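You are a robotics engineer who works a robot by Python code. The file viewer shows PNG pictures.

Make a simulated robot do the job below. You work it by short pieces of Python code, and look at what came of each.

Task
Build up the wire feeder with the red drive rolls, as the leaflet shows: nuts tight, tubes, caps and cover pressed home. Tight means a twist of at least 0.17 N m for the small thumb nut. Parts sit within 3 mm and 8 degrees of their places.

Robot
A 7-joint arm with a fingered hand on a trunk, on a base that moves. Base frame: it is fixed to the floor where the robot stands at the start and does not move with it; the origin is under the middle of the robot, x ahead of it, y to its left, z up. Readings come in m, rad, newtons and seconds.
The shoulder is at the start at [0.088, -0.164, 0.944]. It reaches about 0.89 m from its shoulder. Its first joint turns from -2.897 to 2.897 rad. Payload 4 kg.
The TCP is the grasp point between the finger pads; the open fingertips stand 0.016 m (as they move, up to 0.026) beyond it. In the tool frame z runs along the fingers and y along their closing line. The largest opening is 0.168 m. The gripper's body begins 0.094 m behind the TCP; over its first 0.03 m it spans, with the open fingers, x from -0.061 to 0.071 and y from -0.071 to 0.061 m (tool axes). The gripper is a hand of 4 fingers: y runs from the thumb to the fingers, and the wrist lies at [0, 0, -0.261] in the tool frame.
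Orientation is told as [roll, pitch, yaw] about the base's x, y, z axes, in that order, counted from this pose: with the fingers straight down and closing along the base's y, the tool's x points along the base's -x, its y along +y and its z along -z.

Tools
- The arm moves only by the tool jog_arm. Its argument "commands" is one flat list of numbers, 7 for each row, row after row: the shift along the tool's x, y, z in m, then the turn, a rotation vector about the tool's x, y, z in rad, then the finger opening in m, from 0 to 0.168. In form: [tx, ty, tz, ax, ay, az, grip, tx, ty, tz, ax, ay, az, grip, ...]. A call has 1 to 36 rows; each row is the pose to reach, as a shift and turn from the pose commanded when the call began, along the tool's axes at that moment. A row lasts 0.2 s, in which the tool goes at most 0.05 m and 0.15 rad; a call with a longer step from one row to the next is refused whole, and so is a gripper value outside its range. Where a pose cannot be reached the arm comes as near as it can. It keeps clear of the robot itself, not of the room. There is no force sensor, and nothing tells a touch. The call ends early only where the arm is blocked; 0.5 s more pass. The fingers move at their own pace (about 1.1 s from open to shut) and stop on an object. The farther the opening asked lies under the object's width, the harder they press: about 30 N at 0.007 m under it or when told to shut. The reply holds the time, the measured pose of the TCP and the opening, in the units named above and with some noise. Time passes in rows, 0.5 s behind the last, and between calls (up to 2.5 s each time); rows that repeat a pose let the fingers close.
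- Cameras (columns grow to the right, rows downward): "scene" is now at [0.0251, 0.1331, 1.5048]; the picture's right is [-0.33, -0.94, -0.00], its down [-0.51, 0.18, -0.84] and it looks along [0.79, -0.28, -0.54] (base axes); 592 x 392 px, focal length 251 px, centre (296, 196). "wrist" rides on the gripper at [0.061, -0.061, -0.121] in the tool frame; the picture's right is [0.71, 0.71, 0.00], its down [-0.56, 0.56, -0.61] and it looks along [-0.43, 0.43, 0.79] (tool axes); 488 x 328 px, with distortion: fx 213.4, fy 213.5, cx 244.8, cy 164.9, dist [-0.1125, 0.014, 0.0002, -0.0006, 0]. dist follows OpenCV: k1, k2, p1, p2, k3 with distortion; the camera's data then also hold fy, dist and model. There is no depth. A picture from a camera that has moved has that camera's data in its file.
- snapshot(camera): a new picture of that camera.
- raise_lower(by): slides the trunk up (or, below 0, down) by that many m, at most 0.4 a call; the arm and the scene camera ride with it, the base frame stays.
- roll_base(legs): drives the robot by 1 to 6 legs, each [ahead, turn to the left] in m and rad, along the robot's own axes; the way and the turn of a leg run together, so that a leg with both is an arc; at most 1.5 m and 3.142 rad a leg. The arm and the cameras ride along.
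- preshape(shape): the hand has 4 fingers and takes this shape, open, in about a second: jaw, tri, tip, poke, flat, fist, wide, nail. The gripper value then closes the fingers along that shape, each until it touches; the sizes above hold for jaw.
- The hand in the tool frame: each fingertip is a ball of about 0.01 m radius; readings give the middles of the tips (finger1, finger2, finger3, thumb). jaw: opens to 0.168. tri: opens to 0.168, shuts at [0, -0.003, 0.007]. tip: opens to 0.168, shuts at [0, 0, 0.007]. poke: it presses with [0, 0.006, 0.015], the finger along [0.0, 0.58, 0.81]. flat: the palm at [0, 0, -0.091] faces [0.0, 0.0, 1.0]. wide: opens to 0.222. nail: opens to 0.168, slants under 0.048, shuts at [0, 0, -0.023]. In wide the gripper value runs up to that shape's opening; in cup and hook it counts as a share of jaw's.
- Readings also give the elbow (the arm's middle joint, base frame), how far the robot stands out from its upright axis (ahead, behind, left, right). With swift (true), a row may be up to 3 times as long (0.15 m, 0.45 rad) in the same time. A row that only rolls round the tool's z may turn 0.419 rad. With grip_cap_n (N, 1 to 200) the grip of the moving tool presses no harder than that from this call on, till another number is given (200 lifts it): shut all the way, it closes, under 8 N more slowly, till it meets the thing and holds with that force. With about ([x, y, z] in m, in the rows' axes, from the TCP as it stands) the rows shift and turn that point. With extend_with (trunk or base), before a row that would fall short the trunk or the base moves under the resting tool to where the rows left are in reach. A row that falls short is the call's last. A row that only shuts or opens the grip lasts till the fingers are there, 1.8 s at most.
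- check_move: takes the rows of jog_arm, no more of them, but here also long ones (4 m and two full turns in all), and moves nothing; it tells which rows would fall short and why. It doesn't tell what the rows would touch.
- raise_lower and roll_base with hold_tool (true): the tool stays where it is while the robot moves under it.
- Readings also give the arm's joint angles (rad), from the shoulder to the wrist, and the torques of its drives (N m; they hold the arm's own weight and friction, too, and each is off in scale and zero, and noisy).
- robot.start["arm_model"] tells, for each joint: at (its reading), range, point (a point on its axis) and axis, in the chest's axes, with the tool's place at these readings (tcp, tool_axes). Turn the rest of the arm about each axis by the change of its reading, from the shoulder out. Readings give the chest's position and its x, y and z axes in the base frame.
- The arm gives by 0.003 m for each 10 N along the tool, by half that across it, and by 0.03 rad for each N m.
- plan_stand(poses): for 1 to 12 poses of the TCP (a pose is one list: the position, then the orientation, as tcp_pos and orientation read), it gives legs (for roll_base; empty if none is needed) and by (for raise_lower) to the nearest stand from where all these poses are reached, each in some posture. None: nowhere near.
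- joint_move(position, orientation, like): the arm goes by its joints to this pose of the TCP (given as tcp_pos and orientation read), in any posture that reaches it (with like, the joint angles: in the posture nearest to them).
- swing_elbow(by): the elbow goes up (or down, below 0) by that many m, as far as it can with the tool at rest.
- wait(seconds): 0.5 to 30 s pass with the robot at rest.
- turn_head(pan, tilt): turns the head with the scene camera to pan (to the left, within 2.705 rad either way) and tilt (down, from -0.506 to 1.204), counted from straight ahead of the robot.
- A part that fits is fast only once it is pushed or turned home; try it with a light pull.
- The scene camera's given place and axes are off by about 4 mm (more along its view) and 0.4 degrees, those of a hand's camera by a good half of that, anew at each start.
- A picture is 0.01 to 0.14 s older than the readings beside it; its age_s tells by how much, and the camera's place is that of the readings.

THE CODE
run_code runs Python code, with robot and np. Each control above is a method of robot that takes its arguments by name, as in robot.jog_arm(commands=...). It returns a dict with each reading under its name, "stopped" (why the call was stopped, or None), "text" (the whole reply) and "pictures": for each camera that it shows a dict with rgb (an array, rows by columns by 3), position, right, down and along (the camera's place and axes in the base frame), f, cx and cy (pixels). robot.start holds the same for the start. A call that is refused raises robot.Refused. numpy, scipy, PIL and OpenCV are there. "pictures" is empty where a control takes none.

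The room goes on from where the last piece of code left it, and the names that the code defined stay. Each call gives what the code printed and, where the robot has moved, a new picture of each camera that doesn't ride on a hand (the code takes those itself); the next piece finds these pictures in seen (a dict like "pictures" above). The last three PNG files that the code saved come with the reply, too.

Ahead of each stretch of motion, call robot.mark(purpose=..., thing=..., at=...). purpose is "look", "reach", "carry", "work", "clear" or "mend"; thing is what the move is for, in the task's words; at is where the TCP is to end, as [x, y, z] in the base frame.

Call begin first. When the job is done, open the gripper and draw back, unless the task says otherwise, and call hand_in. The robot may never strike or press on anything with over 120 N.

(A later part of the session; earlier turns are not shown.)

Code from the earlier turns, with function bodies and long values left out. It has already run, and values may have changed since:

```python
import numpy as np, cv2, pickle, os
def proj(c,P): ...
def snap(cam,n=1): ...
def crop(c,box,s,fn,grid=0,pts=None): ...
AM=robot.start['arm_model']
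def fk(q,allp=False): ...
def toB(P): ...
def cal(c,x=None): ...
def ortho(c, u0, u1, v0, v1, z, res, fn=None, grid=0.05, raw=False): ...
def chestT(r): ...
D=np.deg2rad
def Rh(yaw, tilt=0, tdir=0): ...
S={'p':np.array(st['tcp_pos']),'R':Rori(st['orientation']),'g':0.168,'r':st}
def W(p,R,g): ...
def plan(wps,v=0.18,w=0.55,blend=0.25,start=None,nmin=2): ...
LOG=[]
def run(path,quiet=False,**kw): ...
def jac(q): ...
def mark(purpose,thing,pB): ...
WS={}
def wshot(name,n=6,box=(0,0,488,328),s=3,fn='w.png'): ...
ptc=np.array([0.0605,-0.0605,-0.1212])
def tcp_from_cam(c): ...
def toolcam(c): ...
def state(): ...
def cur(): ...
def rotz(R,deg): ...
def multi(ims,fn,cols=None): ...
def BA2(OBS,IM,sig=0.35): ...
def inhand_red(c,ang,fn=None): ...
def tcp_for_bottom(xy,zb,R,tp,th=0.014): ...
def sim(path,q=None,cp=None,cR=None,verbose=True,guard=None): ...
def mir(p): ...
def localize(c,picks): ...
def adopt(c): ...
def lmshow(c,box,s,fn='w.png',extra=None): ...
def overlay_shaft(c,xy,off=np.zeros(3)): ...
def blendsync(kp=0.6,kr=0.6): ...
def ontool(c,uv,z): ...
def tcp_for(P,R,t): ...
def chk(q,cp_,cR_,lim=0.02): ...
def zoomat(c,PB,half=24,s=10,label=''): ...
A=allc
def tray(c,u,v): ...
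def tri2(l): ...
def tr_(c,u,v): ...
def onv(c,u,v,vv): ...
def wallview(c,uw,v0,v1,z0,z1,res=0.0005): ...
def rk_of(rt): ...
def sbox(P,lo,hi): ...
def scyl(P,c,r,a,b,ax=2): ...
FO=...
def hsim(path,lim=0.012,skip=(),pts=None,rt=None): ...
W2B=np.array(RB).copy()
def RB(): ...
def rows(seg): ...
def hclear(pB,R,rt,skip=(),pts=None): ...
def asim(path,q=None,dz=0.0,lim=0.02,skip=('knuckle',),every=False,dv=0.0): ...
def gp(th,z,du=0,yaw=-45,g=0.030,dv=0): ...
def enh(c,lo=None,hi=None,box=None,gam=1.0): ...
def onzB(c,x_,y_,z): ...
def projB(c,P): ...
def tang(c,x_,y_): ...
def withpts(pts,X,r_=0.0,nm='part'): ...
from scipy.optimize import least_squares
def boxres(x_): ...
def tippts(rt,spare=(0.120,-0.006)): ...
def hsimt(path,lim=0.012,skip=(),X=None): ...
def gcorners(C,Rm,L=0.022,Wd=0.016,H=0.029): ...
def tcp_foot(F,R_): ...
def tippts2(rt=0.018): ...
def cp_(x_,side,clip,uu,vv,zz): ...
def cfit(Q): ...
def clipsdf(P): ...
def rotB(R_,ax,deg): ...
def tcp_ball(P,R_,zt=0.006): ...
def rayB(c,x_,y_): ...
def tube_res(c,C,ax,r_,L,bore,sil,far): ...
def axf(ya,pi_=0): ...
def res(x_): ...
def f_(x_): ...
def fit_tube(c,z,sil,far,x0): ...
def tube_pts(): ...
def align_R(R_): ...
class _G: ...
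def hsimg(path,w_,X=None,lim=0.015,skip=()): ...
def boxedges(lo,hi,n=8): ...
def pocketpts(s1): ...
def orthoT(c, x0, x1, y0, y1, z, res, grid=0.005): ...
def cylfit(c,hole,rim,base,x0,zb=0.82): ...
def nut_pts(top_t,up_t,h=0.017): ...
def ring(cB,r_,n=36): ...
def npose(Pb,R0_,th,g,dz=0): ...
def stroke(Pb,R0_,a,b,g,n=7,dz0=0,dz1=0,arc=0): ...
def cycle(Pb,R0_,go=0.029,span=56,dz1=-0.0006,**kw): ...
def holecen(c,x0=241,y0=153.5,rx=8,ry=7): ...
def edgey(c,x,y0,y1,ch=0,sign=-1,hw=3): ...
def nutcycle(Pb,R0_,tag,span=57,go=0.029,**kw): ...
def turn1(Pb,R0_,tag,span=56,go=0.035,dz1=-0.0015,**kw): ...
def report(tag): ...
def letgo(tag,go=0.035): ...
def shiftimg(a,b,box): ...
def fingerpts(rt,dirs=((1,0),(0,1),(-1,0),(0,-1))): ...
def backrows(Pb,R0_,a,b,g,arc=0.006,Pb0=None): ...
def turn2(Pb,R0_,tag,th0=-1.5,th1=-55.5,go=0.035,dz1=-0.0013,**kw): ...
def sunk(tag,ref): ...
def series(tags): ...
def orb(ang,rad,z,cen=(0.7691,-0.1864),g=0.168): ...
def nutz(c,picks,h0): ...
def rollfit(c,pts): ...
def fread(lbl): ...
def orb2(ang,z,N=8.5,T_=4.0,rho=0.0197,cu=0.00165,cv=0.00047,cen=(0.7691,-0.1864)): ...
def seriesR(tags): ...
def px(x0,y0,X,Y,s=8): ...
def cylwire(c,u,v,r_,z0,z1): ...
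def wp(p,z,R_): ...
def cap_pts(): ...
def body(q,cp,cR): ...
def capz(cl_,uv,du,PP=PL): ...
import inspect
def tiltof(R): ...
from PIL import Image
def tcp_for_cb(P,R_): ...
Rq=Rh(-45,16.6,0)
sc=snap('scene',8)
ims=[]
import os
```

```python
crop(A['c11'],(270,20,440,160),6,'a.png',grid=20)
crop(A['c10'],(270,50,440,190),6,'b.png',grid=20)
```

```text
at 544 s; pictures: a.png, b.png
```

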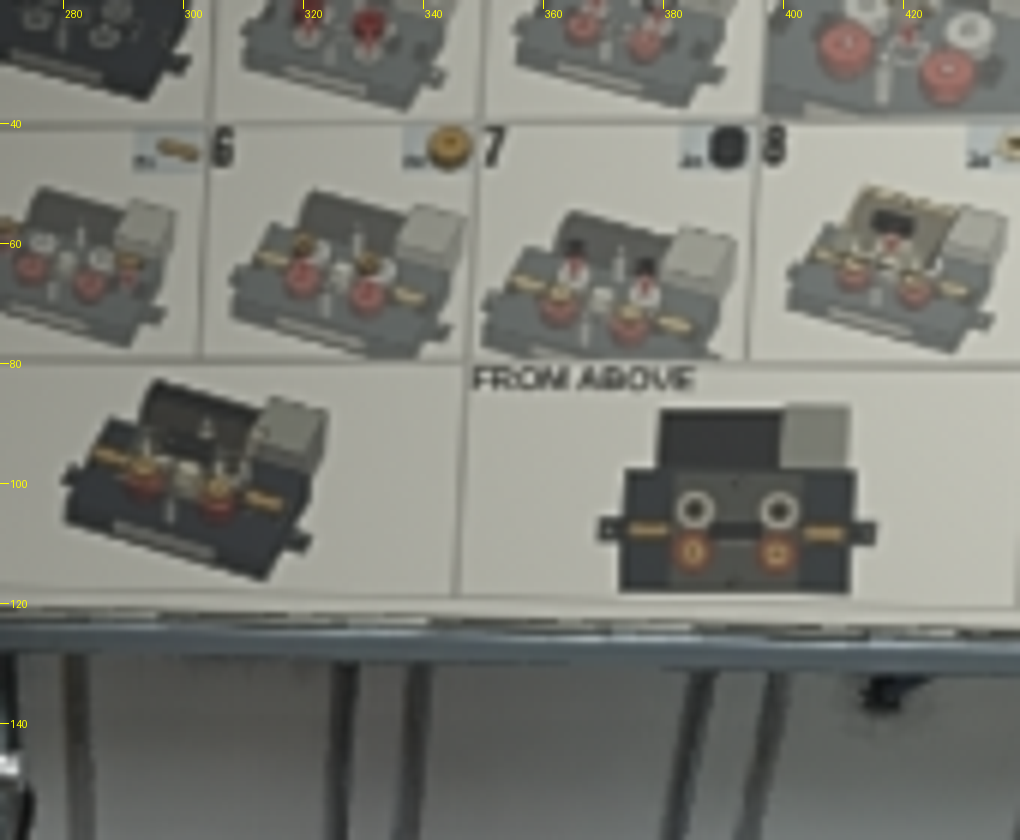

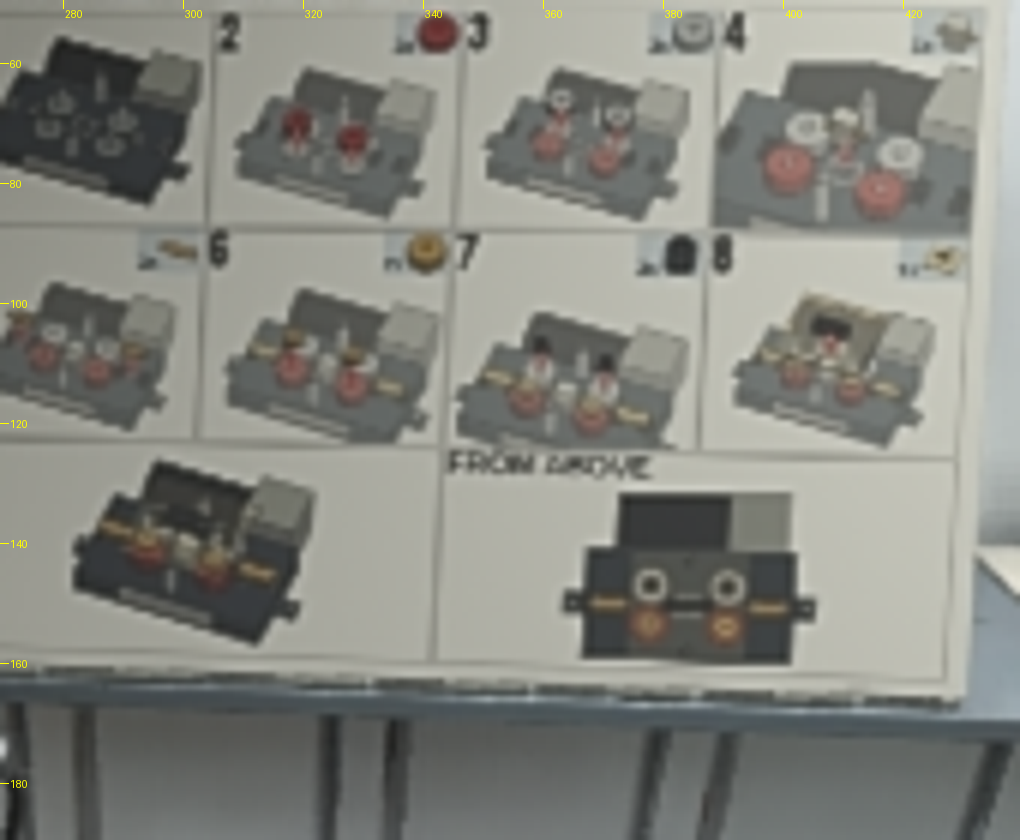

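```python
crop(WS['r1j'],(20,0,150,90),8,'a.png',grid=10)
crop(WS['xa'],(0,20,110,130),9,'b.png',grid=10)
```

```text
at 544 s; pictures: a.png, b.png
```

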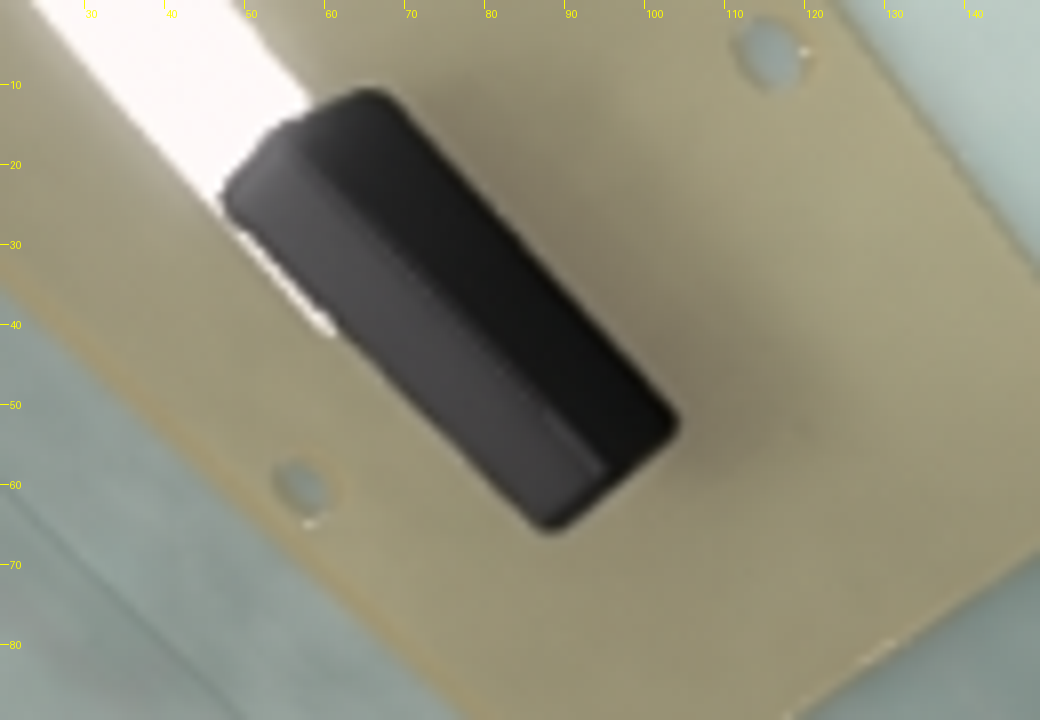

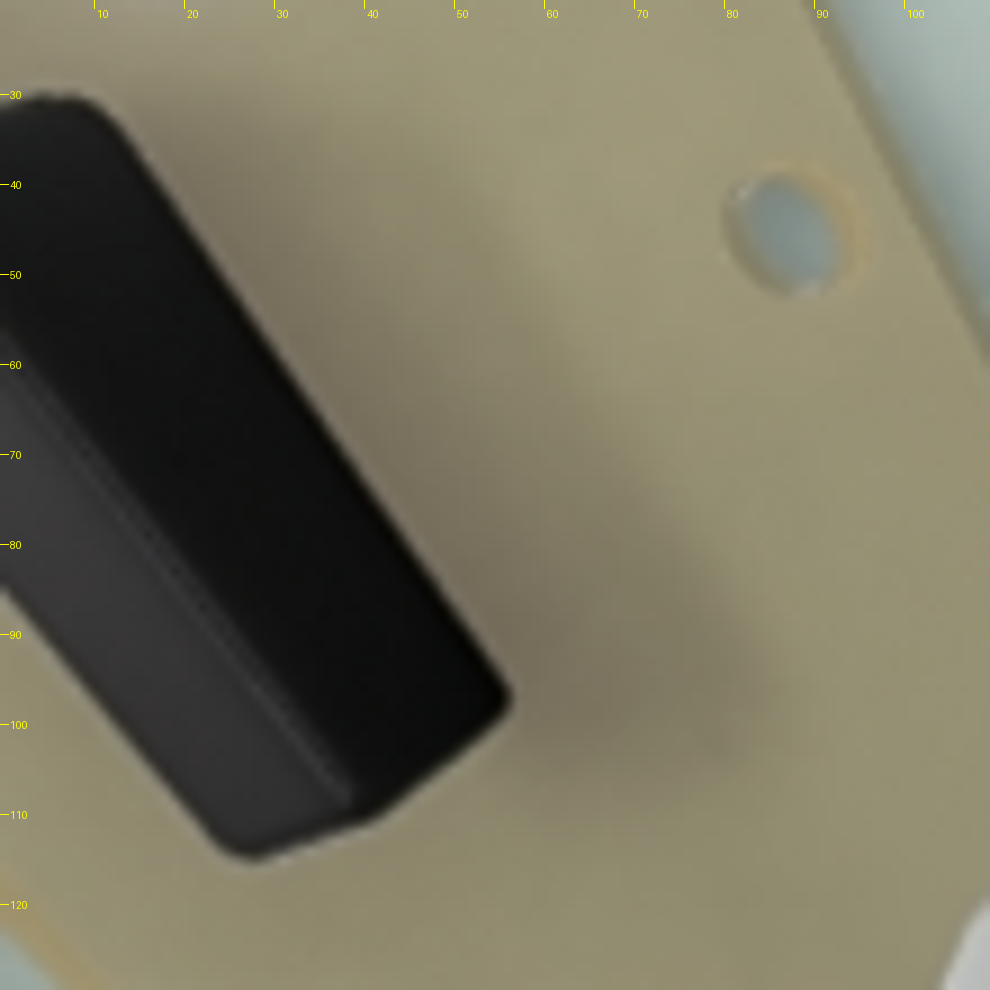

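```python
def covpt(x,a,b,z):
    u,v,yaw=x[:3];d=np.array([np.cos(yaw),np.sin(yaw)]);n_=np.array([-d[1],d[0]])
    q=np.array([u,v])+a*d+b*n_;return np.array([q[0],q[1],z])
def fcov(x):
    L,Wd,H,t=x[3:7];zt=0.82+t;R_=[]
    obs={'r1j':[((0,0.0485,0.82+t/2),(116.1,6.3)),((0,-0.0485,0.82+t/2),(57.3,60.3)),((-L/2,Wd/2,zt),(66.5,9.3)),((L/2,Wd/2,zt),(105,52.3)),((-L/2,Wd/2,zt+H),(55.5,15)),((L/2,Wd/2,zt+H),(96,58.8)),((-L/2,-Wd/2,zt+H),(46.3,23.5)),((L/2,-Wd/2,zt+H),(88.3,67))],
         'xa':[((0,0.0485,0.82+t/2),(87.8,45.4)),((-L/2,Wd/2,zt),(8.3,28.5)),((L/2,Wd/2,zt),(57,97.3)),((L/2,Wd/2,zt+H),(40.3,110)),((L/2,-Wd/2,zt+H),(26,116))]}
    for j,(k,o) in enumerate(obs.items()):
        off=np.r_[x[7+2*j:9+2*j],0]
        for P_,uv in o: R_+=list(projB(WS[k],covpt(x,*P_)+off)[0]-uv)
    return np.r_[R_,x[7:]/0.001,(t-0.0035)/0.001]
s_=least_squares(fcov,[0.642,-0.5525,0.08,0.048,0.014,0.022,0.0035,0,0,0,0],x_scale=0.001);print(s_.x,np.rad2deg(s_.x[2]),s_.fun.round(1))
xc=s_.x
q0=np.array(S['r']['joint angles'])
for nm,Rpl in (('diag',Rh(-45,14,0)),('cross-90',Rh(-90,14,0)),('cross0',Rh(0,14,0))):
    for a in (-85.3,94.7):
        Rk=rotz(Rpl,a)
        wps=[W([0.80,-0.186,0.925],Rh(-45,17,0),0.03),W([0.72,-0.2,0.945],Rh(-45,17,0),0.04),W([0.65,-0.50,0.92],Rk,0.06),W([0.642,-0.5525,0.845],Rk,0.06)]
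        print(nm,a,end=' ');asim(plan(wps),lim=0.03)
print(robot.start['arm_model'] if False else [j['range'] for j in robot.start['arm_model']['joints']] if isinstance(robot.start['arm_model'],dict) and 'joints' in robot.start['arm_model'] else robot.start['arm_model'])
```

```text
[ 0.6423 -0.5517  0.0778  0.0487  0.0133  0.0197  0.0041  0.0003 -0.     -0.0003  0.    ] 4.4592473244429645 [ 0.4 -0.4 -0.3 -0.   0.2  0.2  0.2  0.  -1.2 -0.4  0.7  0.9 -0.2  0.1  0.  -0.3 -0.8  0.1  0.9  0.4 -0.3 -0.1  0.2  0.1  0.1 -0.8  0.3 -0.  -0.3
  0.   0.6]
diag -85.3 n 23 q [ 0.8   1.06 -0.13  2.42  1.09  0.46  1.74] e 0.0112 {'shelf/j6': (0.009, 0), 'leaf/j6': (0.0088, 0), 'shelf/neck': (0.0112, 0), 'leaf/neck': (0.0103, 0)}
diag 94.7 n 24 q [ 1.88  0.04  0.1   2.22  0.16  0.59 -0.65] e 0.0 {'shelf/j6': (0.0092, 0), 'leaf/j6': (0.0088, 0), 'shelf/neck': (0.0113, 0), 'leaf/neck': (0.0105, 0)}
cross-90 -85.3 n 30 q [ 0.73  1.18 -0.1   2.4   1.07  0.44  2.48] e 0.0093 {'shelf/j6': (0.009, 0), 'leaf/j6': (0.0088, 0), 'shelf/neck': (0.0112, 0), 'leaf/neck': (0.0103, 0)}
cross-90 94.7 n 18 q [1.83 0.12 0.08 2.24 0.16 0.59 0.11] e 0.0 {'shelf/j6': (0.009, 0), 'leaf/j6': (0.0088, 0), 'shelf/neck': (0.0112, 0), 'leaf/neck': (0.0103, 0)}
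cross0 -85.3 n 18 q [ 0.86  0.95 -0.15  2.44  1.11  0.47  0.99] e 0.021 {'shelf/j6': (0.009, 0), 'leaf/j6': (0.0088, 0), 'shelf/neck': (0.0112, 0), 'leaf/neck': (0.0103, 0)}
cross0 94.7 n 31 q [ 1.93 -0.04  0.12  2.2   0.16  0.58 -1.41] e 0.0 {'shelf/j6': (0.0092, 0), 'leaf/j6': (0.0088, 0), 'shelf/neck': (0.0113, 0), 'leaf/neck': (0.0105, 0)}
{'at': [1.39906, -0.39305, -0.06091, 1.63171, -0.39636, 1.5708, -2.18044], 'range': [[-2.86234, 2.86234], [-2.35619, 2.35619], [-1.46608, 2.05949], [0.03491, 2.56563], [-1.46608, 1.46608], [-2.00713, 2.00713], [-3.00197, 3.00197]], 'point': [[0.06, 0.0001, -0.1597], [0.0884, -0.1635, -0.0797], [0.0884, -0.1635, 0.0001], [0.0991, -0.1803, 0.2641], [0.2123, -0.3589, 0.3], [0.2737, -0.4018, 0.3], [0.2737, -0.4018, 0.23]], 'axis': [[0.0, -0.0001, -1.0], [0.0, -0.0001, -1.0], [0.8447, 0.5353, -0.0001], [0.8447, 0.5353, -0.0001], [0.0, 0.0, -1.0], [0.5726, 0.8199, -0.0001], [0.0, -0.0001, -1.0]], 'slides': [False, False, False, False, False, False, False], 'tcp': [0.2737, -0.4018, 0.0392], 'tool_axes': [[-1.0, 0.0, 0.0], [0.0, 1.0, -0.0001], [0.0, -0.0001, -1.0]]}
at 544 s; pictures: none, as the robot has not moved
```

```python
for t in (11,12,13,14):
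    for zb in (0.920,0.914,0.899):
        Rpl=Rh(-45,t,0)
        hb=0.0105+0.0168*np.sin(D(t))
        pp=tcp_ball([0.7892,-0.1464,zb+0.004+hb],Rpl,0.0066)
        print(t,zb,pp.round(4),end=' ');asim([W(pp,Rpl,0.014)]*2,lim=0.02)
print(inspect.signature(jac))
for l in LOG[-3:]:print(l[3]['chest position'])
```

```text
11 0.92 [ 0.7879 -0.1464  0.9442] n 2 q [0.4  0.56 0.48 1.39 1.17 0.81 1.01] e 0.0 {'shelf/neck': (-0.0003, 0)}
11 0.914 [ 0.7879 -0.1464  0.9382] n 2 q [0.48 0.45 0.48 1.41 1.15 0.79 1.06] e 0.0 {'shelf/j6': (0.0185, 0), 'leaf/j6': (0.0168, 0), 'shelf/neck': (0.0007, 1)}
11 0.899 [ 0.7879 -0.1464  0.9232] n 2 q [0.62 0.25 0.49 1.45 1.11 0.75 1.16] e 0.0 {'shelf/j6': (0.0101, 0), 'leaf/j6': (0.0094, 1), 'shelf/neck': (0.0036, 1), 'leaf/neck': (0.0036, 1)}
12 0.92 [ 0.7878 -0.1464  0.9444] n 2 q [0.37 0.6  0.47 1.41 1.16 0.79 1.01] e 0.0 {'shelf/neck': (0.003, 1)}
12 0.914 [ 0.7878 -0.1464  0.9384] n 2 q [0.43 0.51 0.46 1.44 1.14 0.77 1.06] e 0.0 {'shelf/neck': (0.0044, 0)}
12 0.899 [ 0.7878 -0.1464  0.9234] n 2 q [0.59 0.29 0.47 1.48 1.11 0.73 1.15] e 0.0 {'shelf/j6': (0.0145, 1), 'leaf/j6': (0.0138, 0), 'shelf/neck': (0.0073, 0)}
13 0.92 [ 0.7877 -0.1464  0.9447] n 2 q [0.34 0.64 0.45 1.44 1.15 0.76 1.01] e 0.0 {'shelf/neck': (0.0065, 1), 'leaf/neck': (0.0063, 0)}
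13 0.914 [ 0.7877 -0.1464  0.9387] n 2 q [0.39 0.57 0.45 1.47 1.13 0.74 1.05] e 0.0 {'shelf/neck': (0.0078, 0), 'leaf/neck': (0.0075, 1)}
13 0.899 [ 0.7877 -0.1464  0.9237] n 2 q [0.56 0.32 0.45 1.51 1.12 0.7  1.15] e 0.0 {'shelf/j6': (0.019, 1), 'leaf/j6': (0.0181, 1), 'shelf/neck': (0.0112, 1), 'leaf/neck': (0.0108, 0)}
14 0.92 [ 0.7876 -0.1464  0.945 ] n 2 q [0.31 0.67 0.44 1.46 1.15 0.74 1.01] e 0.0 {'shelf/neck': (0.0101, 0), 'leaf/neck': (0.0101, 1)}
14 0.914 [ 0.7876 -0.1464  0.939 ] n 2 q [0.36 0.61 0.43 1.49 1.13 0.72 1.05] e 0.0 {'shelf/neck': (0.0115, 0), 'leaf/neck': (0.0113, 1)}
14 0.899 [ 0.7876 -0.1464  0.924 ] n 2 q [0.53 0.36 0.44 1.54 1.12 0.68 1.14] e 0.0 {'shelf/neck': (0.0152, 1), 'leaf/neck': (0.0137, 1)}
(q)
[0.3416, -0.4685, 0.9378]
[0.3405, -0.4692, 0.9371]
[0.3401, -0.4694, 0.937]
at 544 s; pictures: none, as the robot has not moved
```

```python
cp,cR=chestT(S['r']);pp,RR=fk(np.array(S['r']['joint angles']));print(cp+cR@pp,S['r']['tcp_pos'])
```

```text
[ 0.7089 -0.1528  0.9777] [0.827, -0.0858, 0.9117]
at 544 s; pictures: none, as the robot has not moved
```

```python
q0=np.array(AM['at'])
cp,cR=chestT(S['r']);pp,RR=fk(np.array(S['r']['joint angles']));print(cp+cR@pp,S['r']['tcp_pos'])
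for t in (11,12,13,14):
    for zb in (0.920,0.914,0.899):
        Rpl=Rh(-45,t,0)
        hb=0.0105+0.0168*np.sin(D(t))
        pp=tcp_ball([0.7892,-0.1464,zb+0.004+hb],Rpl,0.0066)
        print(t,zb,pp.round(4),end=' ');asim([W(pp,Rpl,0.014)]*2,lim=0.02)
for nm,Rpl in (('diag',Rh(-45,13,0)),('cross-90',Rh(-90,13,0)),('cross0',Rh(0,13,0))):
    for a in (-85.5,94.5):
        Rk=rotz(Rpl,a)
        wps=[W([0.80,-0.186,0.925],Rh(-45,17,0),0.03),W([0.72,-0.2,0.945],Rh(-45,17,0),0.04),W([0.65,-0.50,0.92],Rk,0.06),W([0.642,-0.5525,0.845],Rk,0.06)]
        print(nm,a,end=' ');asim(plan(wps),lim=0.04)
```

```text
[ 0.828  -0.0846  0.9113] [0.827, -0.0858, 0.9117]
11 0.92 [ 0.7879 -0.1464  0.9442] n 2 q [ 0.8   0.16  0.27  1.37  0.45  1.33 -0.64] e 0.0 {'shelf/neck': (-0.0003, 0)}
11 0.914 [ 0.7879 -0.1464  0.9382] n 2 q [ 0.81  0.17  0.26  1.4   0.41  1.3  -0.61] e 0.0 {'shelf/j6': (0.0193, 0), 'leaf/j6': (0.0177, 0), 'shelf/neck': (0.0007, 1)}
11 0.899 [ 0.7879 -0.1464  0.9232] n 2 q [ 0.81  0.18  0.25  1.46  0.34  1.25 -0.54] e 0.0 {'shelf/j6': (0.0117, 0), 'leaf/j6': (0.0111, 1), 'shelf/neck': (0.0035, 0), 'leaf/neck': (0.0035, 0)}
12 0.92 [ 0.7878 -0.1464  0.9444] n 2 q [ 0.8   0.17  0.25  1.39  0.45  1.3  -0.64] e 0.0 {'shelf/neck': (0.003, 1)}
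12 0.914 [ 0.7878 -0.1464  0.9384] n 2 q [ 0.8   0.17  0.25  1.42  0.41  1.28 -0.6 ] e 0.0 {'shelf/neck': (0.0044, 0)}
12 0.899 [ 0.7878 -0.1464  0.9234] n 2 q [ 0.8   0.18  0.24  1.48  0.35  1.23 -0.54] e 0.0 {'shelf/j6': (0.0161, 1), 'leaf/j6': (0.0153, 0), 'shelf/neck': (0.0073, 0)}
13 0.92 [ 0.7877 -0.1464  0.9447] n 2 q [ 0.79  0.17  0.24  1.42  0.45  1.28 -0.63] e 0.0 {'shelf/neck': (0.0065, 1), 'leaf/neck': (0.0063, 0)}
13 0.914 [ 0.7877 -0.1464  0.9387] n 2 q [ 0.79  0.17  0.23  1.44  0.42  1.26 -0.6 ] e 0.0 {'shelf/neck': (0.0078, 0), 'leaf/neck': (0.0075, 1)}
13 0.899 [ 0.7877 -0.1464  0.9237] n 2 q [ 0.8   0.18  0.22  1.5   0.35  1.21 -0.54] e 0.0 {'leaf/j6': (0.0196, 0), 'shelf/neck': (0.0112, 1), 'leaf/neck': (0.0108, 0)}
14 0.92 [ 0.7876 -0.1464  0.945 ] n 2 q [ 0.78  0.17  0.22  1.44  0.45  1.25 -0.63] e 0.0 {'shelf/neck': (0.0101, 0), 'leaf/neck': (0.0101, 1)}
14 0.914 [ 0.7876 -0.1464  0.939 ] n 2 q [ 0.79  0.17  0.22  1.47  0.42  1.23 -0.6 ] e 0.0 {'shelf/neck': (0.0115, 0), 'leaf/neck': (0.0113, 1)}
14 0.899 [ 0.7876 -0.1464  0.924 ] n 2 q [ 0.79  0.18  0.21  1.53  0.36  1.18 -0.55] e 0.0 {'shelf/neck': (0.0152, 1), 'leaf/neck': (0.0137, 1)}
diag -85.5 n 23 q [ 1.21  0.7  -0.29  2.35  0.37  0.96  0.04] e 0.0 {'shelf/j6': (0.0117, 0), 'leaf/j6': (0.0113, 0), 'shelf/neck': (0.0112, 0), 'leaf/neck': (0.0103, 0)}
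diag 94.5 n 24 q [ 2.01  0.09 -0.24  2.32 -0.47  1.16 -2.55] e 0.0 {'shelf/j6': (0.0119, 0), 'leaf/j6': (0.0115, 0), 'bench/j2': (0.0345, 13), 'shelf/neck': (0.0113, 0), 'leaf/neck': (0.0105, 0)}
cross-90 -85.5 n 30 q [ 1.16  0.78 -0.27  2.33  0.36  0.95  0.8 ] e 0.0 {'shelf/j6': (0.0117, 0), 'leaf/j6': (0.0113, 0), 'shelf/neck': (0.0112, 0), 'leaf/neck': (0.0103, 0)}
cross-90 94.5 n 18 q [ 1.93  0.22 -0.24  2.32 -0.47  1.18 -1.82] e 0.0 {'shelf/j6': (0.0117, 0), 'leaf/j6': (0.0113, 0), 'bench/j2': (0.0345, 10), 'shelf/neck': (0.0112, 0), 'leaf/neck': (0.0103, 0)}
cross0 -85.5 n 18 q [ 1.27  0.61 -0.32  2.37  0.38  0.97 -0.72] e 0.0 {'shelf/j6': (0.0117, 0), 'leaf/j6': (0.0113, 0), 'shelf/neck': (0.0112, 0), 'leaf/neck': (0.0103, 0)}
cross0 94.5 n 31 q [ 2.56 -0.79 -0.08  2.16 -0.48  1.09 -3.  ] e 0.0172 {'shelf/j6': (0.0119, 0), 'leaf/j6': (0.0115, 0), 'bench/j2': (0.0345, 16), 'shelf/neck': (0.0113, 0), 'leaf/neck': (0.0105, 0)}
at 544 s; pictures: none, as the robot has not moved
```

```python
def vis(pB,R_,rts,targets):
    P,Rr,N=fingerpts(rts);RBm=W2B@R_
    Q=pB+P[:-2]@RBm.T;Rr=Rr[:-2];cam=pB+RBm@ptc
    tc=cal(toolcam(WS['zl']))
    for k,X in targets.items():
        d=X-cam;L_=np.linalg.norm(d);d/=L_;s=np.clip((Q-cam)@d,0,L_);dist=np.linalg.norm(Q-cam-s[:,None]*d,axis=1)-Rr
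        print('  ',k,round(dist.min()*1000,1),N[dist.argmin()],proj(tc,(RBm.T@(X-pB))[None]).round(0),end='')
    print()
for nm,Rpl,rts in (('diag',Rh(-45,13,0),0.0235),('cross0',Rh(0,13,0),[0.0168,0.034,0.0168,0.034]),('cross0b',Rh(0,13,0),[0.034,0.0168,0.034,0.0168])):
    pp=tcp_ball([0.7892,-0.1464,0.914+0.004+0.0143],Rpl,0.0066)
    print(nm,(W2B@Rpl)[:,0],(W2B@Rpl)@ptc)
    vis(pp,Rpl,rts,dict(hF=np.array([0.7407,-0.1464,0.916]),hR=np.array([0.8377,-0.1464,0.916]),pF=np.array([0.7407,-0.1464,0.9095]),pR=np.array([0.8377,-0.1464,0.9095])))
```

```text
diag [-0.689   0.7071 -0.1591] [-0.1106  0.      0.0988]
   hF 28.5 f0d0.1 [[240.  73.]]   hR 7.2 f1d0.0 [[242. 171.]]   pF 31.0 f0d0.1 [[241.  68.]]   pR 6.8 f1d0.0 [[242. 166.]]
cross0 [-0.9744 -0.     -0.225 ] [-0.0862 -0.0605  0.1045]
   hF 9.6 f0d0.7 [[297.  98.]]   hR 2.5 f2d0.1 [[207. 160.]]   pF 11.9 f0d0.7 [[297.  93.]]   pR 3.2 f2d0.1 [[209. 155.]]
cross0b [-0.9744 -0.     -0.225 ] [-0.0862 -0.0605  0.1045]
   hF 2.0 f0d0.4 [[297.  98.]]   hR 1.1 f2d0.0 [[207. 160.]]   pF 4.6 f0d0.4 [[297.  93.]]   pR 2.4 f3d0.4 [[209. 155.]]
at 544 s; pictures: none, as the robot has not moved
```

```python
FO.pop('cap2',None)
FO['capR']=scyl(0.8097,-0.1864,0.01,0.876,0.892) if False else (lambda Q,f=FO['capL']:f(Q+np.array([0,0.08,0])))
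TC=13.5
Rpl=Rh(-45,TC,0);Rk=rotz(Rpl,-85.5)
hb=0.0105+0.0168*np.sin(D(TC))+0.0005
CV=np.array([0.6423,-0.5517])
pgc=tcp_ball([CV[0],CV[1],0.824+hb],Rk,0.0066);print(pgc)
wa=[W([0.8105,-0.1846,0.9175],Rq,0.0),W([0.795,-0.185,0.928],Rh(-45,17,0),0.012),W([0.745,-0.19,0.945],Rh(-45,16,0),0.042)]
pa=plan(wa,v=0.12)
asim(pa,lim=0.02);hsim(pa[1:],0.012)
wb=[W([0.68,-0.30,0.945],rotz(Rpl,-30),0.042),W([0.645,-0.50,0.915],rotz(Rpl,-78),0.042),W(pgc+[0,0.004,0.03],Rk,0.042)]
pb=plan(wb,v=0.2,start=wa[-1])
asim(pa+pb,lim=0.04);hsim(pa[2:]+pb,0.02)
print(robot.check_move(commands=rows(pa+pb))['text'])
```

```text
[ 0.6422 -0.5502  0.8453]
n 7 q [ 0.77  0.23 -0.04  1.76  0.37  1.16 -0.59] e 0.0 {'shelf/j6': (0.0109, 0), 'leaf/j6': (0.0105, 0), 'shelf/neck': (0.0086, 1)}
{'rRR': (-0.0002, 'f3d0.0', 0), 'guide': (0.0114, 'f0d0.1', 0), 'nutR': (0.0113, 'f3d0.3', 0), 'capR': (-0.008, 'f0d0.0', 0)}
n 24 q [ 1.2   0.66 -0.33  2.28  0.47  1.06 -0.01] e 0.0 {'shelf/j6': (0.0109, 0), 'leaf/j6': (0.0105, 0), 'shelf/neck': (0.0086, 1)}
{'postF': (0.0167, 'f0d0.1', 2), 'postR': (0.0167, 'f1d0.3', 0), 'rFR': (0.017, 'f3d0.0', 0), 'rRR': (0.0094, 'f3d0.0', 0), 'guide': (0.013, 'f0d0.0', 0), 'nutR': (0.0096, 'f3d0.1', 0), 'cover': (0.0081, 'f3d0.0', 21), 'capR': (-0.0001, 'f3d0.0', 0)}
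every row is in reach
fingertips at the last pose, as now bent (base frame): [[0.711, -0.46, 0.867], [0.712, -0.471, 0.869], [0.7, -0.475, 0.871], [0.699, -0.463, 0.868]]
at 544 s; pictures: scene
```

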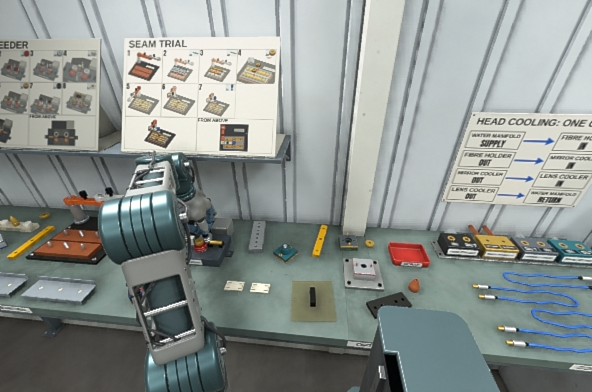

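```python
pa=[W([0.8115,-0.1846,0.906],Rq,0.0),W([0.8105,-0.1846,0.917],Rq,0.0)]
pa+=plan([W([0.795,-0.185,0.930],Rh(-45,17,0),0.008),W([0.745,-0.19,0.945],Rh(-45,16,0),0.042)],v=0.13,start=pa[-1],blend=0.2)
asim(pa,lim=0.02)
mark('clear','black cap',[0.745,-0.19,0.945])
r=run(pa)
c=wshot('capRfin',box=(120,60,400,260),s=4)
```

```text
n 7 q [ 0.77  0.23 -0.04  1.76  0.37  1.16 -0.59] e 0.0 {'shelf/j6': (0.0119, 0), 'leaf/j6': (0.0119, 0), 'shelf/neck': (0.0053, 1)}
t 545.8 tcpB [ 0.746  -0.1916  0.9452] err [ 0.9791 -1.5898  0.2   ] rot [-0.5582  2.2516  2.2494] w 0.0423 stop None
  q [0.803, 0.188, -0.058, 1.775, 0.382, 1.162, -0.59] tau [0.33, -0.08, -5.14, -9.29, 0.25, -0.31, -0.06] chest z 0.937
  tips [[0.0299, -0.0001, 0.0073], [0.0001, 0.0301, 0.0062], [-0.0292, 0.0001, 0.0058], [0.0002, -0.0314, 0.0069]]
at 546 s; pictures: scene, w.png
```

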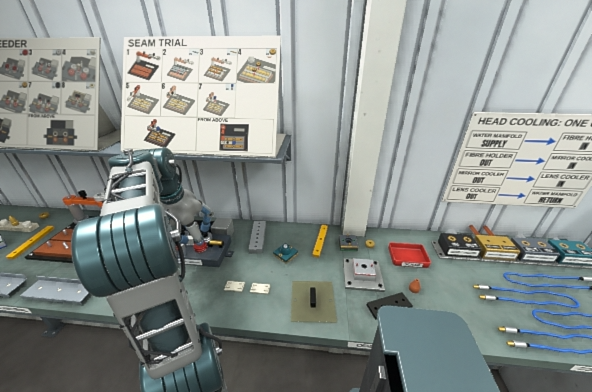

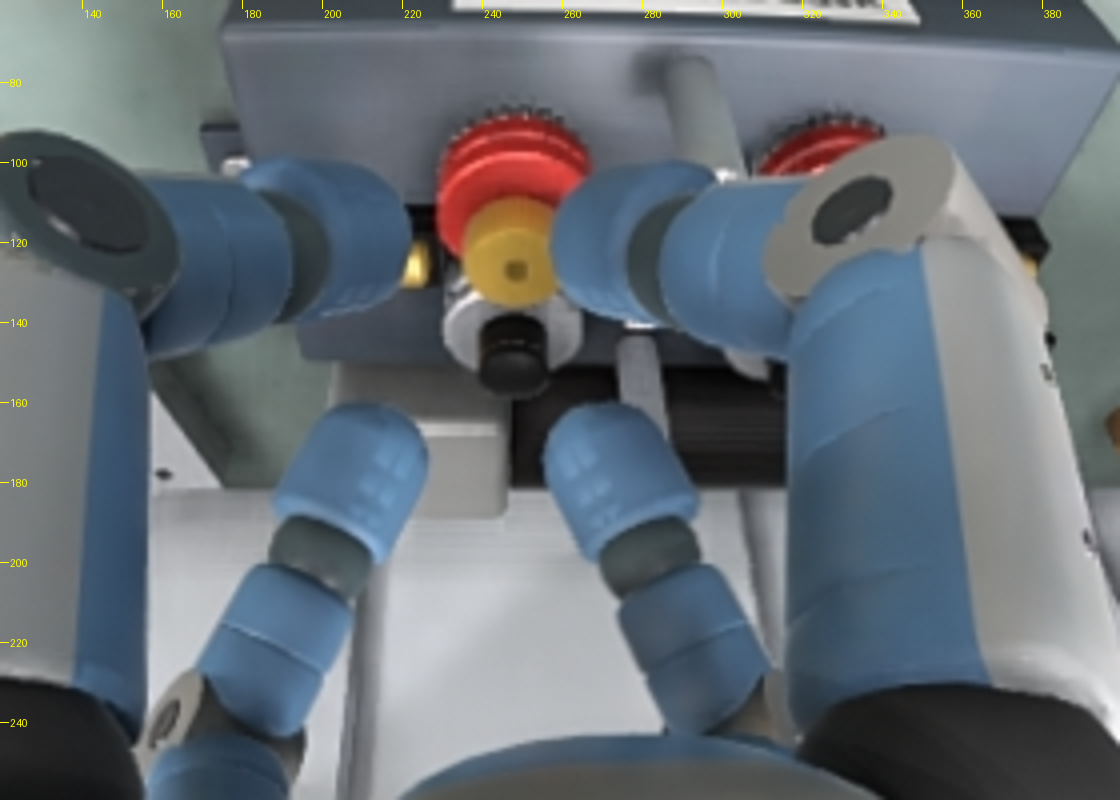

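```python
pb=plan(wb,v=0.2)
asim(pb,lim=0.04);hsim(pb,0.02)
mark('reach','cover',pgc)
r=run(pb)
c=wshot('cva',box=(60,0,428,260),s=3)
p,R=state()
```

```text
n 17 q [ 1.23  0.61 -0.35  2.29  0.47  1.07 -0.  ] e 0.0 {}
{'cover': (0.0081, 'f3d0.0', 16)}
t 549.6 tcpB [ 0.6426 -0.5481  0.8745] err [ 0.4581 -1.9699 -0.8395] rot [-3.6787  2.1323 -1.697 ] w 0.0428 stop None
  q [1.204, 0.654, -0.333, 2.278, 0.471, 1.063, -0.019] tau [-0.35, -0.38, -2.64, -8.77, 0.4, -0.31, 0.0] chest z 0.9371
  tips [[0.0299, -0.0001, 0.0073], [0.0, 0.0314, 0.0071], [-0.0292, 0.0001, 0.0058], [0.0002, -0.0314, 0.0069]]
settled [ 0.6423 -0.5478  0.8734] err mm [ 0.0995 -1.6727 -1.9863] rot mrad [-4.9269  2.0475 -0.1433]
at 550 s; pictures: scene, w.png
```

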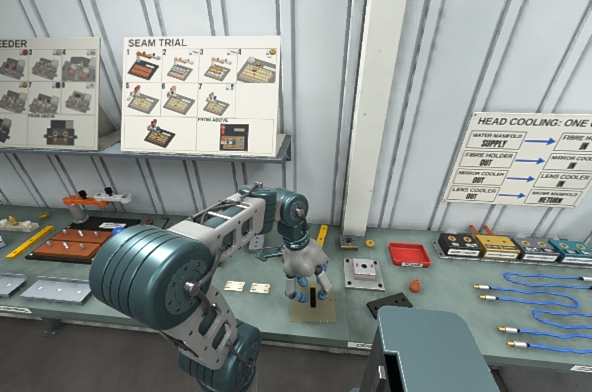

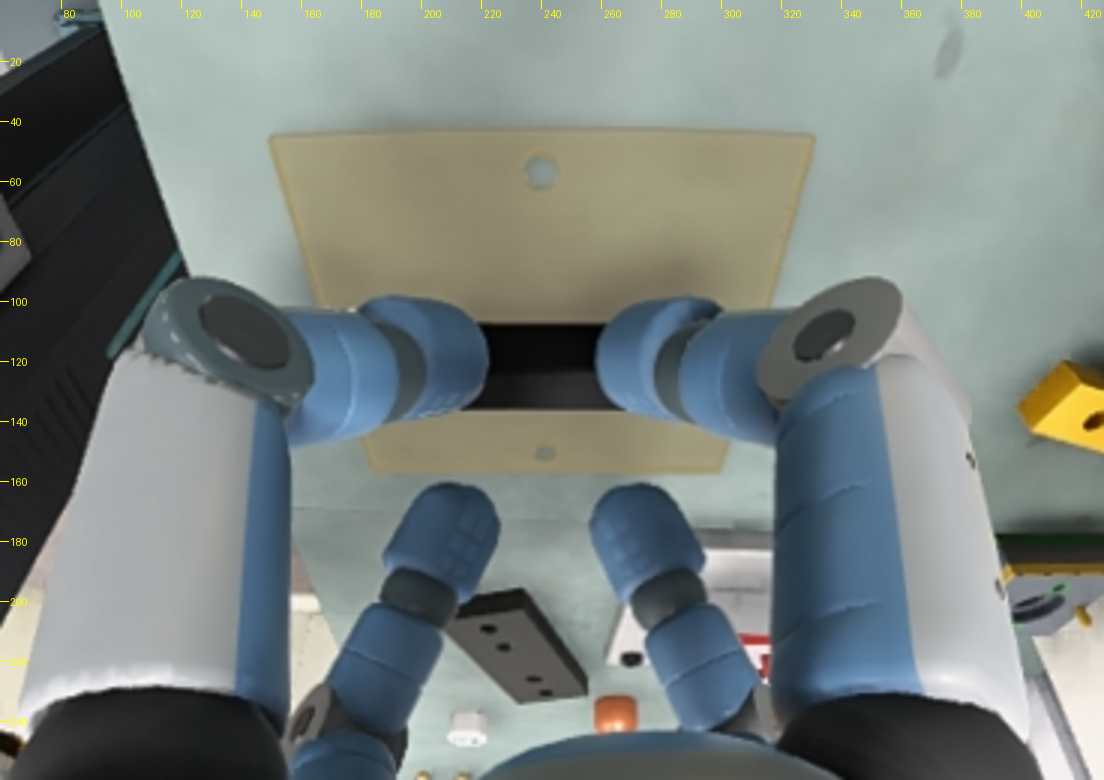

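```python
c=WS['cva']
ims=[]
for box in [(140,35,170,65),(225,38,255,68),(310,35,340,65),(172,140,202,170),(226,136,256,166),(285,140,315,170),(226,100,256,140)]:
    crop(c,box,11,'t.png',grid=5);ims.append(Image.open('t.png').copy())
multi(ims,'w.png',3)
```

```text
at 550 s; pictures: t.png, w.png
```

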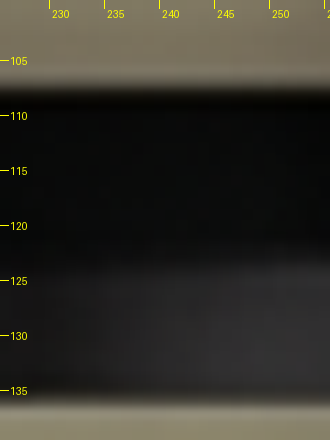

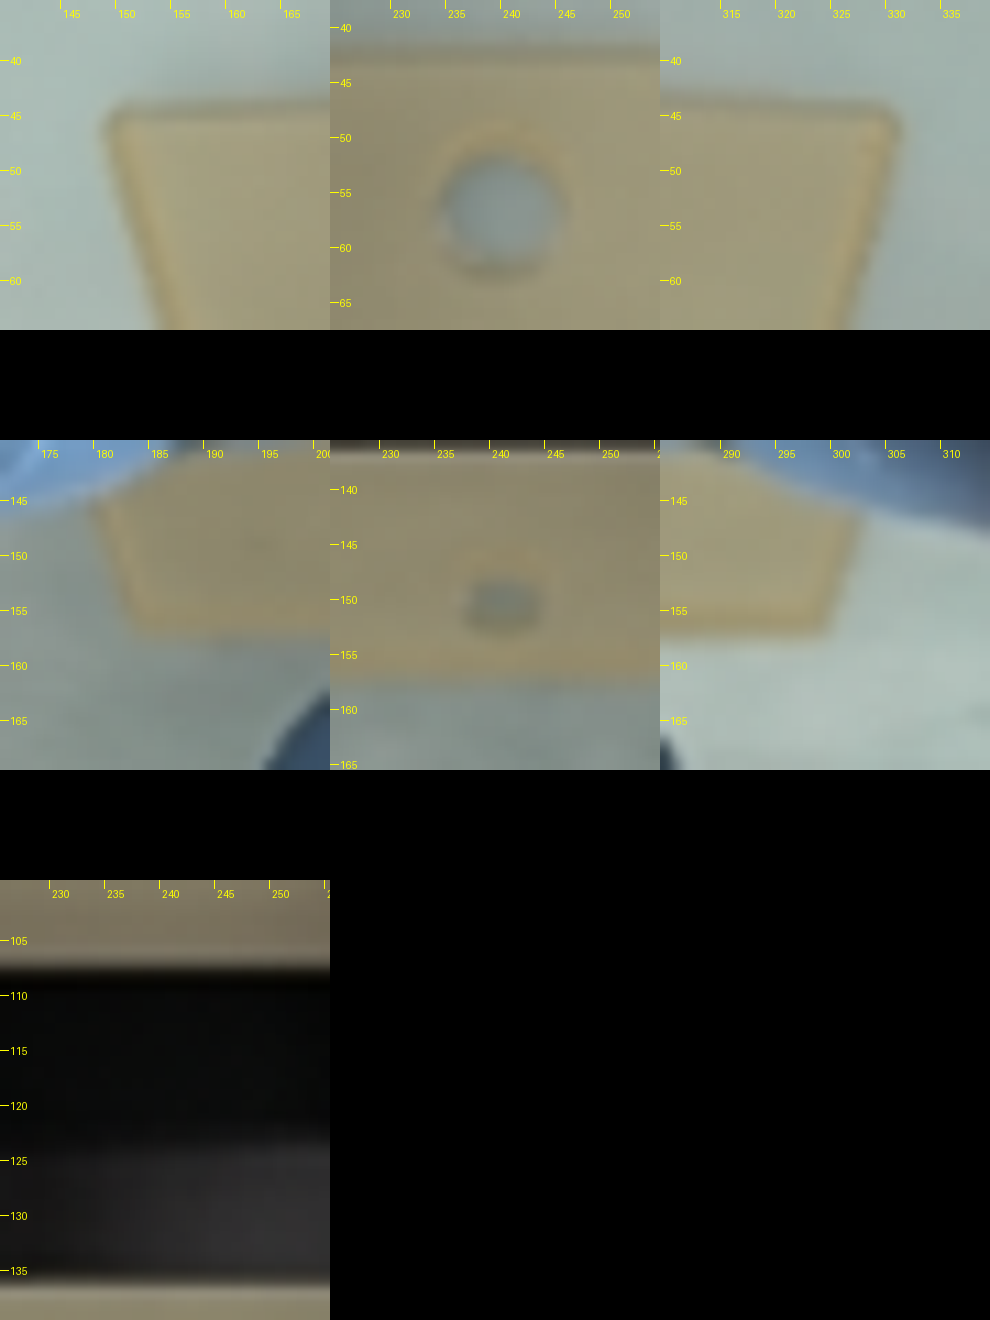

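```python
c=WS['cva']
def fc2(x):
    A_,B_,dz,t,Wd,H=x[3:9];zb=0.82+dz;zt=zb+t;R_=[]
    for P_,uv in [((0,0.0485,zb+t/2),(240.0,56.4)),((0,-0.0485,zb+t/2),(241.3,150.7)),((-A_,B_,zt),(148.3,45.6)),((A_,B_,zt),(332.0,45.3)),((-A_,-B_,zt),(183.4,157.5)),((A_,-B_,zt),(299.9,157.5))]:
        R_+=list(projB(c,covpt(x,*P_))[0]-uv)
    for P_,y_ in [((0,B_,zb),41.7),((0,Wd/2,zt),107.6),((0,Wd/2,zt+H),123.5),((0,-Wd/2,zt+H),135.9)]:
        R_.append(projB(c,covpt(x,*P_))[0][1]-y_)
    return np.r_[R_,(t-0.004)/0.002]
s_=least_squares(fc2,[0.642,-0.5525,0.08,0.063,0.058,0,0.004,0.014,0.02],x_scale=0.001);print(s_.x,np.rad2deg(s_.x[2]),s_.fun.round(1))
xc=s_.x
pz,Rz=tcp_from_cam(c);print(toB(pz),cur())
a_=(W2B@Rz)@np.array([1,1,0])/np.sqrt(2);print('tool lateral axis',a_,np.rad2deg(np.arctan2(a_[1],a_[0])),tiltof(Rz))
print('hole dia',np.linalg.norm(onzB(c,233.9,56.4,0.822+xc[5])-onzB(c,246.2,56.4,0.822+xc[5])))
```

```text
[ 0.6419 -0.5513  0.0813  0.0615  0.0581  0.002   0.0029  0.0127  0.0205] 4.656583891830221 [-0.  -0.1  0.2 -0.3 -0.4  0.2  0.2  0.4  0.5 -0.  -0.4  0.2 -0.3 -0.3  0.2 -0.2 -0.6]
[ 0.6423 -0.5478  0.8734] [ 0.6422 -0.5462  0.8753]
tool lateral axis [ 0.9969  0.0783 -0.0024] 4.491460466183143 (np.float64(13.8), np.float64(-86.0))
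hole dia 0.008439716204310823
at 550 s; pictures: none, as the robot has not moved
```

```python
pgc=np.array([0.6417,-0.5483,0.8460])
mark('reach','cover',pgc)
r=run(plan([W(pgc,Rk,0.042)],v=0.06))
c=wshot('cvb',box=(120,30,368,210),s=4)
p,R=state()
pB=toB(p)
for t in r['fingertips']: print(pB+(W2B@R)@np.array(t))
```

```text
t 550.9 tcpB [ 0.6432 -0.5488  0.8467] err [ 1.4594 -0.5027  0.7   ] rot [-3.4806 -0.6696 -1.3655] w 0.0431 stop None
  q [1.241, 0.625, -0.323, 2.367, 0.401, 0.969, 0.056] tau [0.5, 0.57, -2.5, -6.77, 0.36, 0.07, -0.02] chest z 0.9357
  tips [[0.0298, -0.0001, 0.0064], [0.0, 0.0314, 0.0071], [-0.0292, 0.0001, 0.0058], [-0.0004, -0.032, 0.0055]]
settled [ 0.6423 -0.5498  0.8457] err mm [ 0.6037 -1.5172 -0.3089] rot mrad [-3.376   0.791  -1.3889]
[ 0.6618 -0.5292  0.8344]
[ 0.6662 -0.5713  0.844 ]
[ 0.6234 -0.5728  0.845 ]
[ 0.6179 -0.5312  0.8351]
at 551 s; pictures: scene, w.png
```

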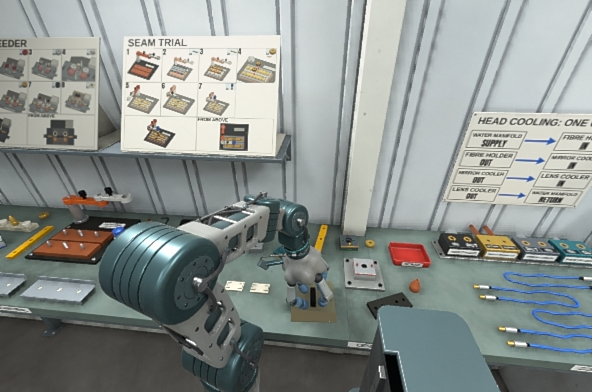

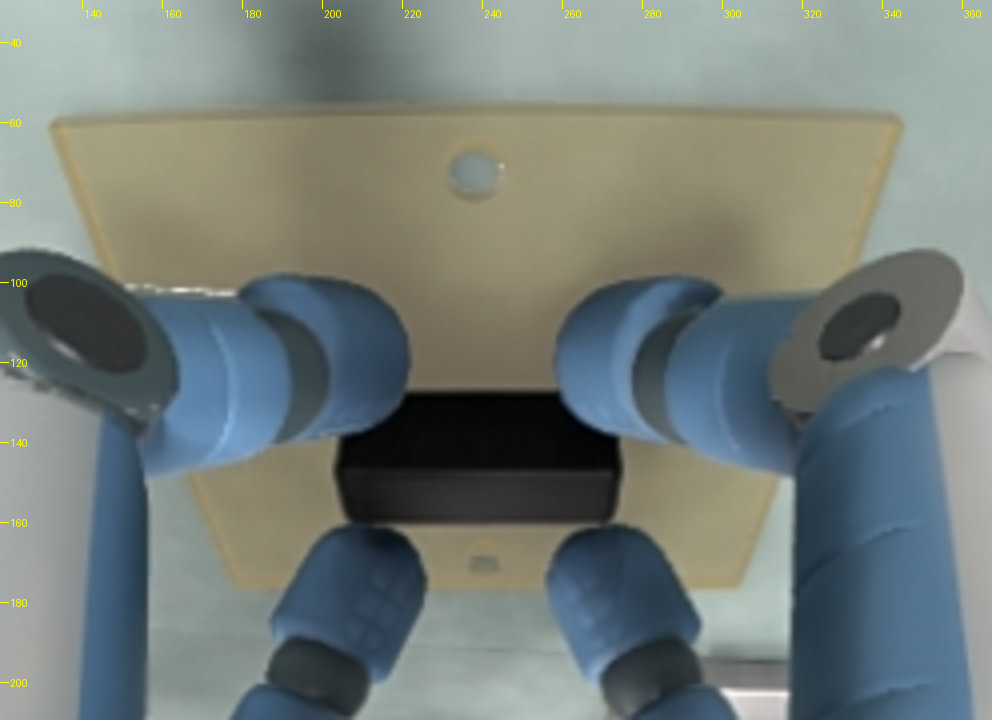

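```python
def fitcov(c,pts,edges,x0):
    def f(x):
        A_,B_,dz,t,Wd,H=x[3:9];zb=0.82+dz;zt=zb+t;R_=[]
        for P_,uv in zip([(0,0.0485,zb+t/2),(0,-0.0485,zb+t/2),(-A_,B_,zt),(A_,B_,zt),(-A_,-B_,zt),(A_,-B_,zt)],pts):
            R_+=list(projB(c,covpt(x,*P_))[0]-uv)
        for P_,y_ in zip([(0,B_,zb),(0,Wd/2,zt),(0,Wd/2,zt+H),(0,-Wd/2,zt+H)],edges):
            R_.append(projB(c,covpt(x,*P_))[0][1]-y_)
        return np.r_[R_,(t-0.004)/0.002]
    s_=least_squares(f,x0,x_scale=0.001);print(s_.x,np.rad2deg(s_.x[2]),s_.fun.round(1));return s_.x
c=WS['cvb']
x2=fitcov(c,[(238.2,72.3),(240.3,170.4),(131.8,60.2),(345.3,59.7),(178,176.8),(304.6,176.4)],[54.8,127.3,146.6,160.2],xc)
p,R=tcp_from_cam(c);pB=toB(p);print(pB)
zt=0.82+x2[5]+x2[6];print('plate top',zt,'handle top',zt+x2[8])
d=np.array([np.cos(x2[2]),np.sin(x2[2]),0]);n_=np.array([-d[1],d[0],0])
for rt in (0.0305,0.023):
  for t in ((1,0),(0,1),(-1,0),(0,-1)):
    Q=pB+(W2B@R)@np.array([t[0]*rt,t[1]*rt,0.0066])-[x2[0],x2[1],zt];print(rt,t,(np.array([Q@d,Q@n_,Q[2]])*1000).round(1))
```

```text
[ 0.6414 -0.5511  0.0817  0.0617  0.0584  0.0008  0.0029  0.0133  0.0208] 4.683752902012254 [ 0.1 -0.2  0.5 -0.5 -0.4  0.4  0.2  0.2  0.3  0.2 -0.7  0.7  0.  -0.9  0.5 -0.5 -0.6]
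[ 0.6423 -0.5498  0.8457]
plate top 0.8236674408260599 handle top 0.844455835270194
0.0305 (1, 0) [22.7 20.5 10.5]
0.0305 (0, 1) [ 22.5 -21.4  20.7]
0.0305 (-1, 0) [-20.6 -21.2  20.7]
0.0305 (0, -1) [-20.5  20.7  10.5]
0.023 (1, 0) [17.3 15.4 11.7]
0.023 (0, 1) [ 17.2 -16.2  19.4]
0.023 (-1, 0) [-15.3 -16.1  19.5]
0.023 (0, -1) [-15.2  15.5  11.8]
at 551 s; pictures: none, as the robot has not moved
```

```python
pgc2=pgc+[0,0,-0.0005]
r=run([W(pgc2,Rk,0.0)]*6,grip_cap_n=10)
c=wshot('cvc',box=(120,30,368,210),s=4)
p,R=state()
```

```text
t 552.4 tcpB [ 0.6423 -0.5503  0.8459] err [ 0.5691 -2.0052  0.4   ] rot [-4.4292  2.7931 -1.6966] w 0.0289 stop None
  q [1.243, 0.625, -0.321, 2.368, 0.398, 0.967, 0.058] tau [0.37, 0.11, -2.87, -8.01, 0.42, -0.29, -0.02] chest z 0.9356
  tips [[0.0227, -0.0005, 0.0055], [0.0, 0.0222, 0.0062], [-0.0218, -0.0003, 0.0056], [0.0002, -0.0225, 0.0056]]
settled [ 0.6418 -0.5487  0.8455] err mm [ 0.0926 -0.3901  0.0076] rot mrad [-3.6213  2.0679 -1.6095]
at 552 s; pictures: scene, w.png
```

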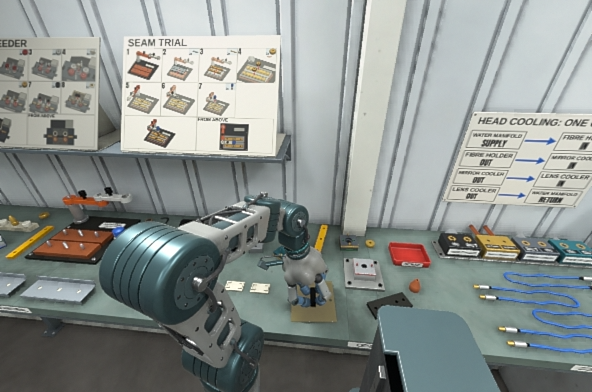

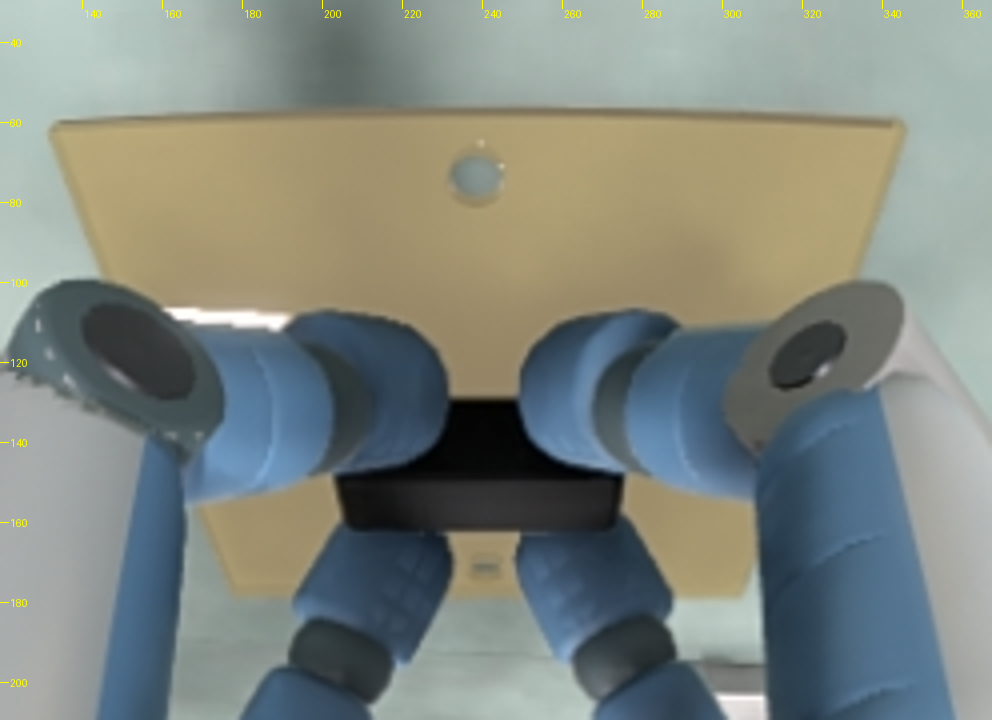

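```python
mark('carry','cover',[0.7877,-0.1464,0.939])
r=run([W(pgc2+[0,0,d_],Rk,0.0) for d_ in (0.002,0.006,0.013,0.022,0.03)])
c=wshot('cvd',box=(120,30,368,210),s=4)
p,R=state()
```

```text
t 553.8 tcpB [ 0.6426 -0.5504  0.8767] err [ 0.8546 -2.1411  1.2   ] rot [-4.4292  2.7931 -1.6966] w 0.0287 stop None
  q [1.234, 0.614, -0.342, 2.276, 0.483, 1.072, -0.021] tau [-0.51, -0.12, -2.68, -8.98, 0.52, -0.3, -0.04] chest z 0.9356
  tips [[0.0227, -0.0005, 0.0055], [-0.0003, 0.0214, 0.0063], [-0.022, 0.0005, 0.0047], [0.0002, -0.0225, 0.0056]]
settled [ 0.6434 -0.55    0.8754] err mm [ 1.746  -1.6639 -0.1356] rot mrad [-3.2596  2.4108 -1.2966]
at 554 s; pictures: scene, w.png
```

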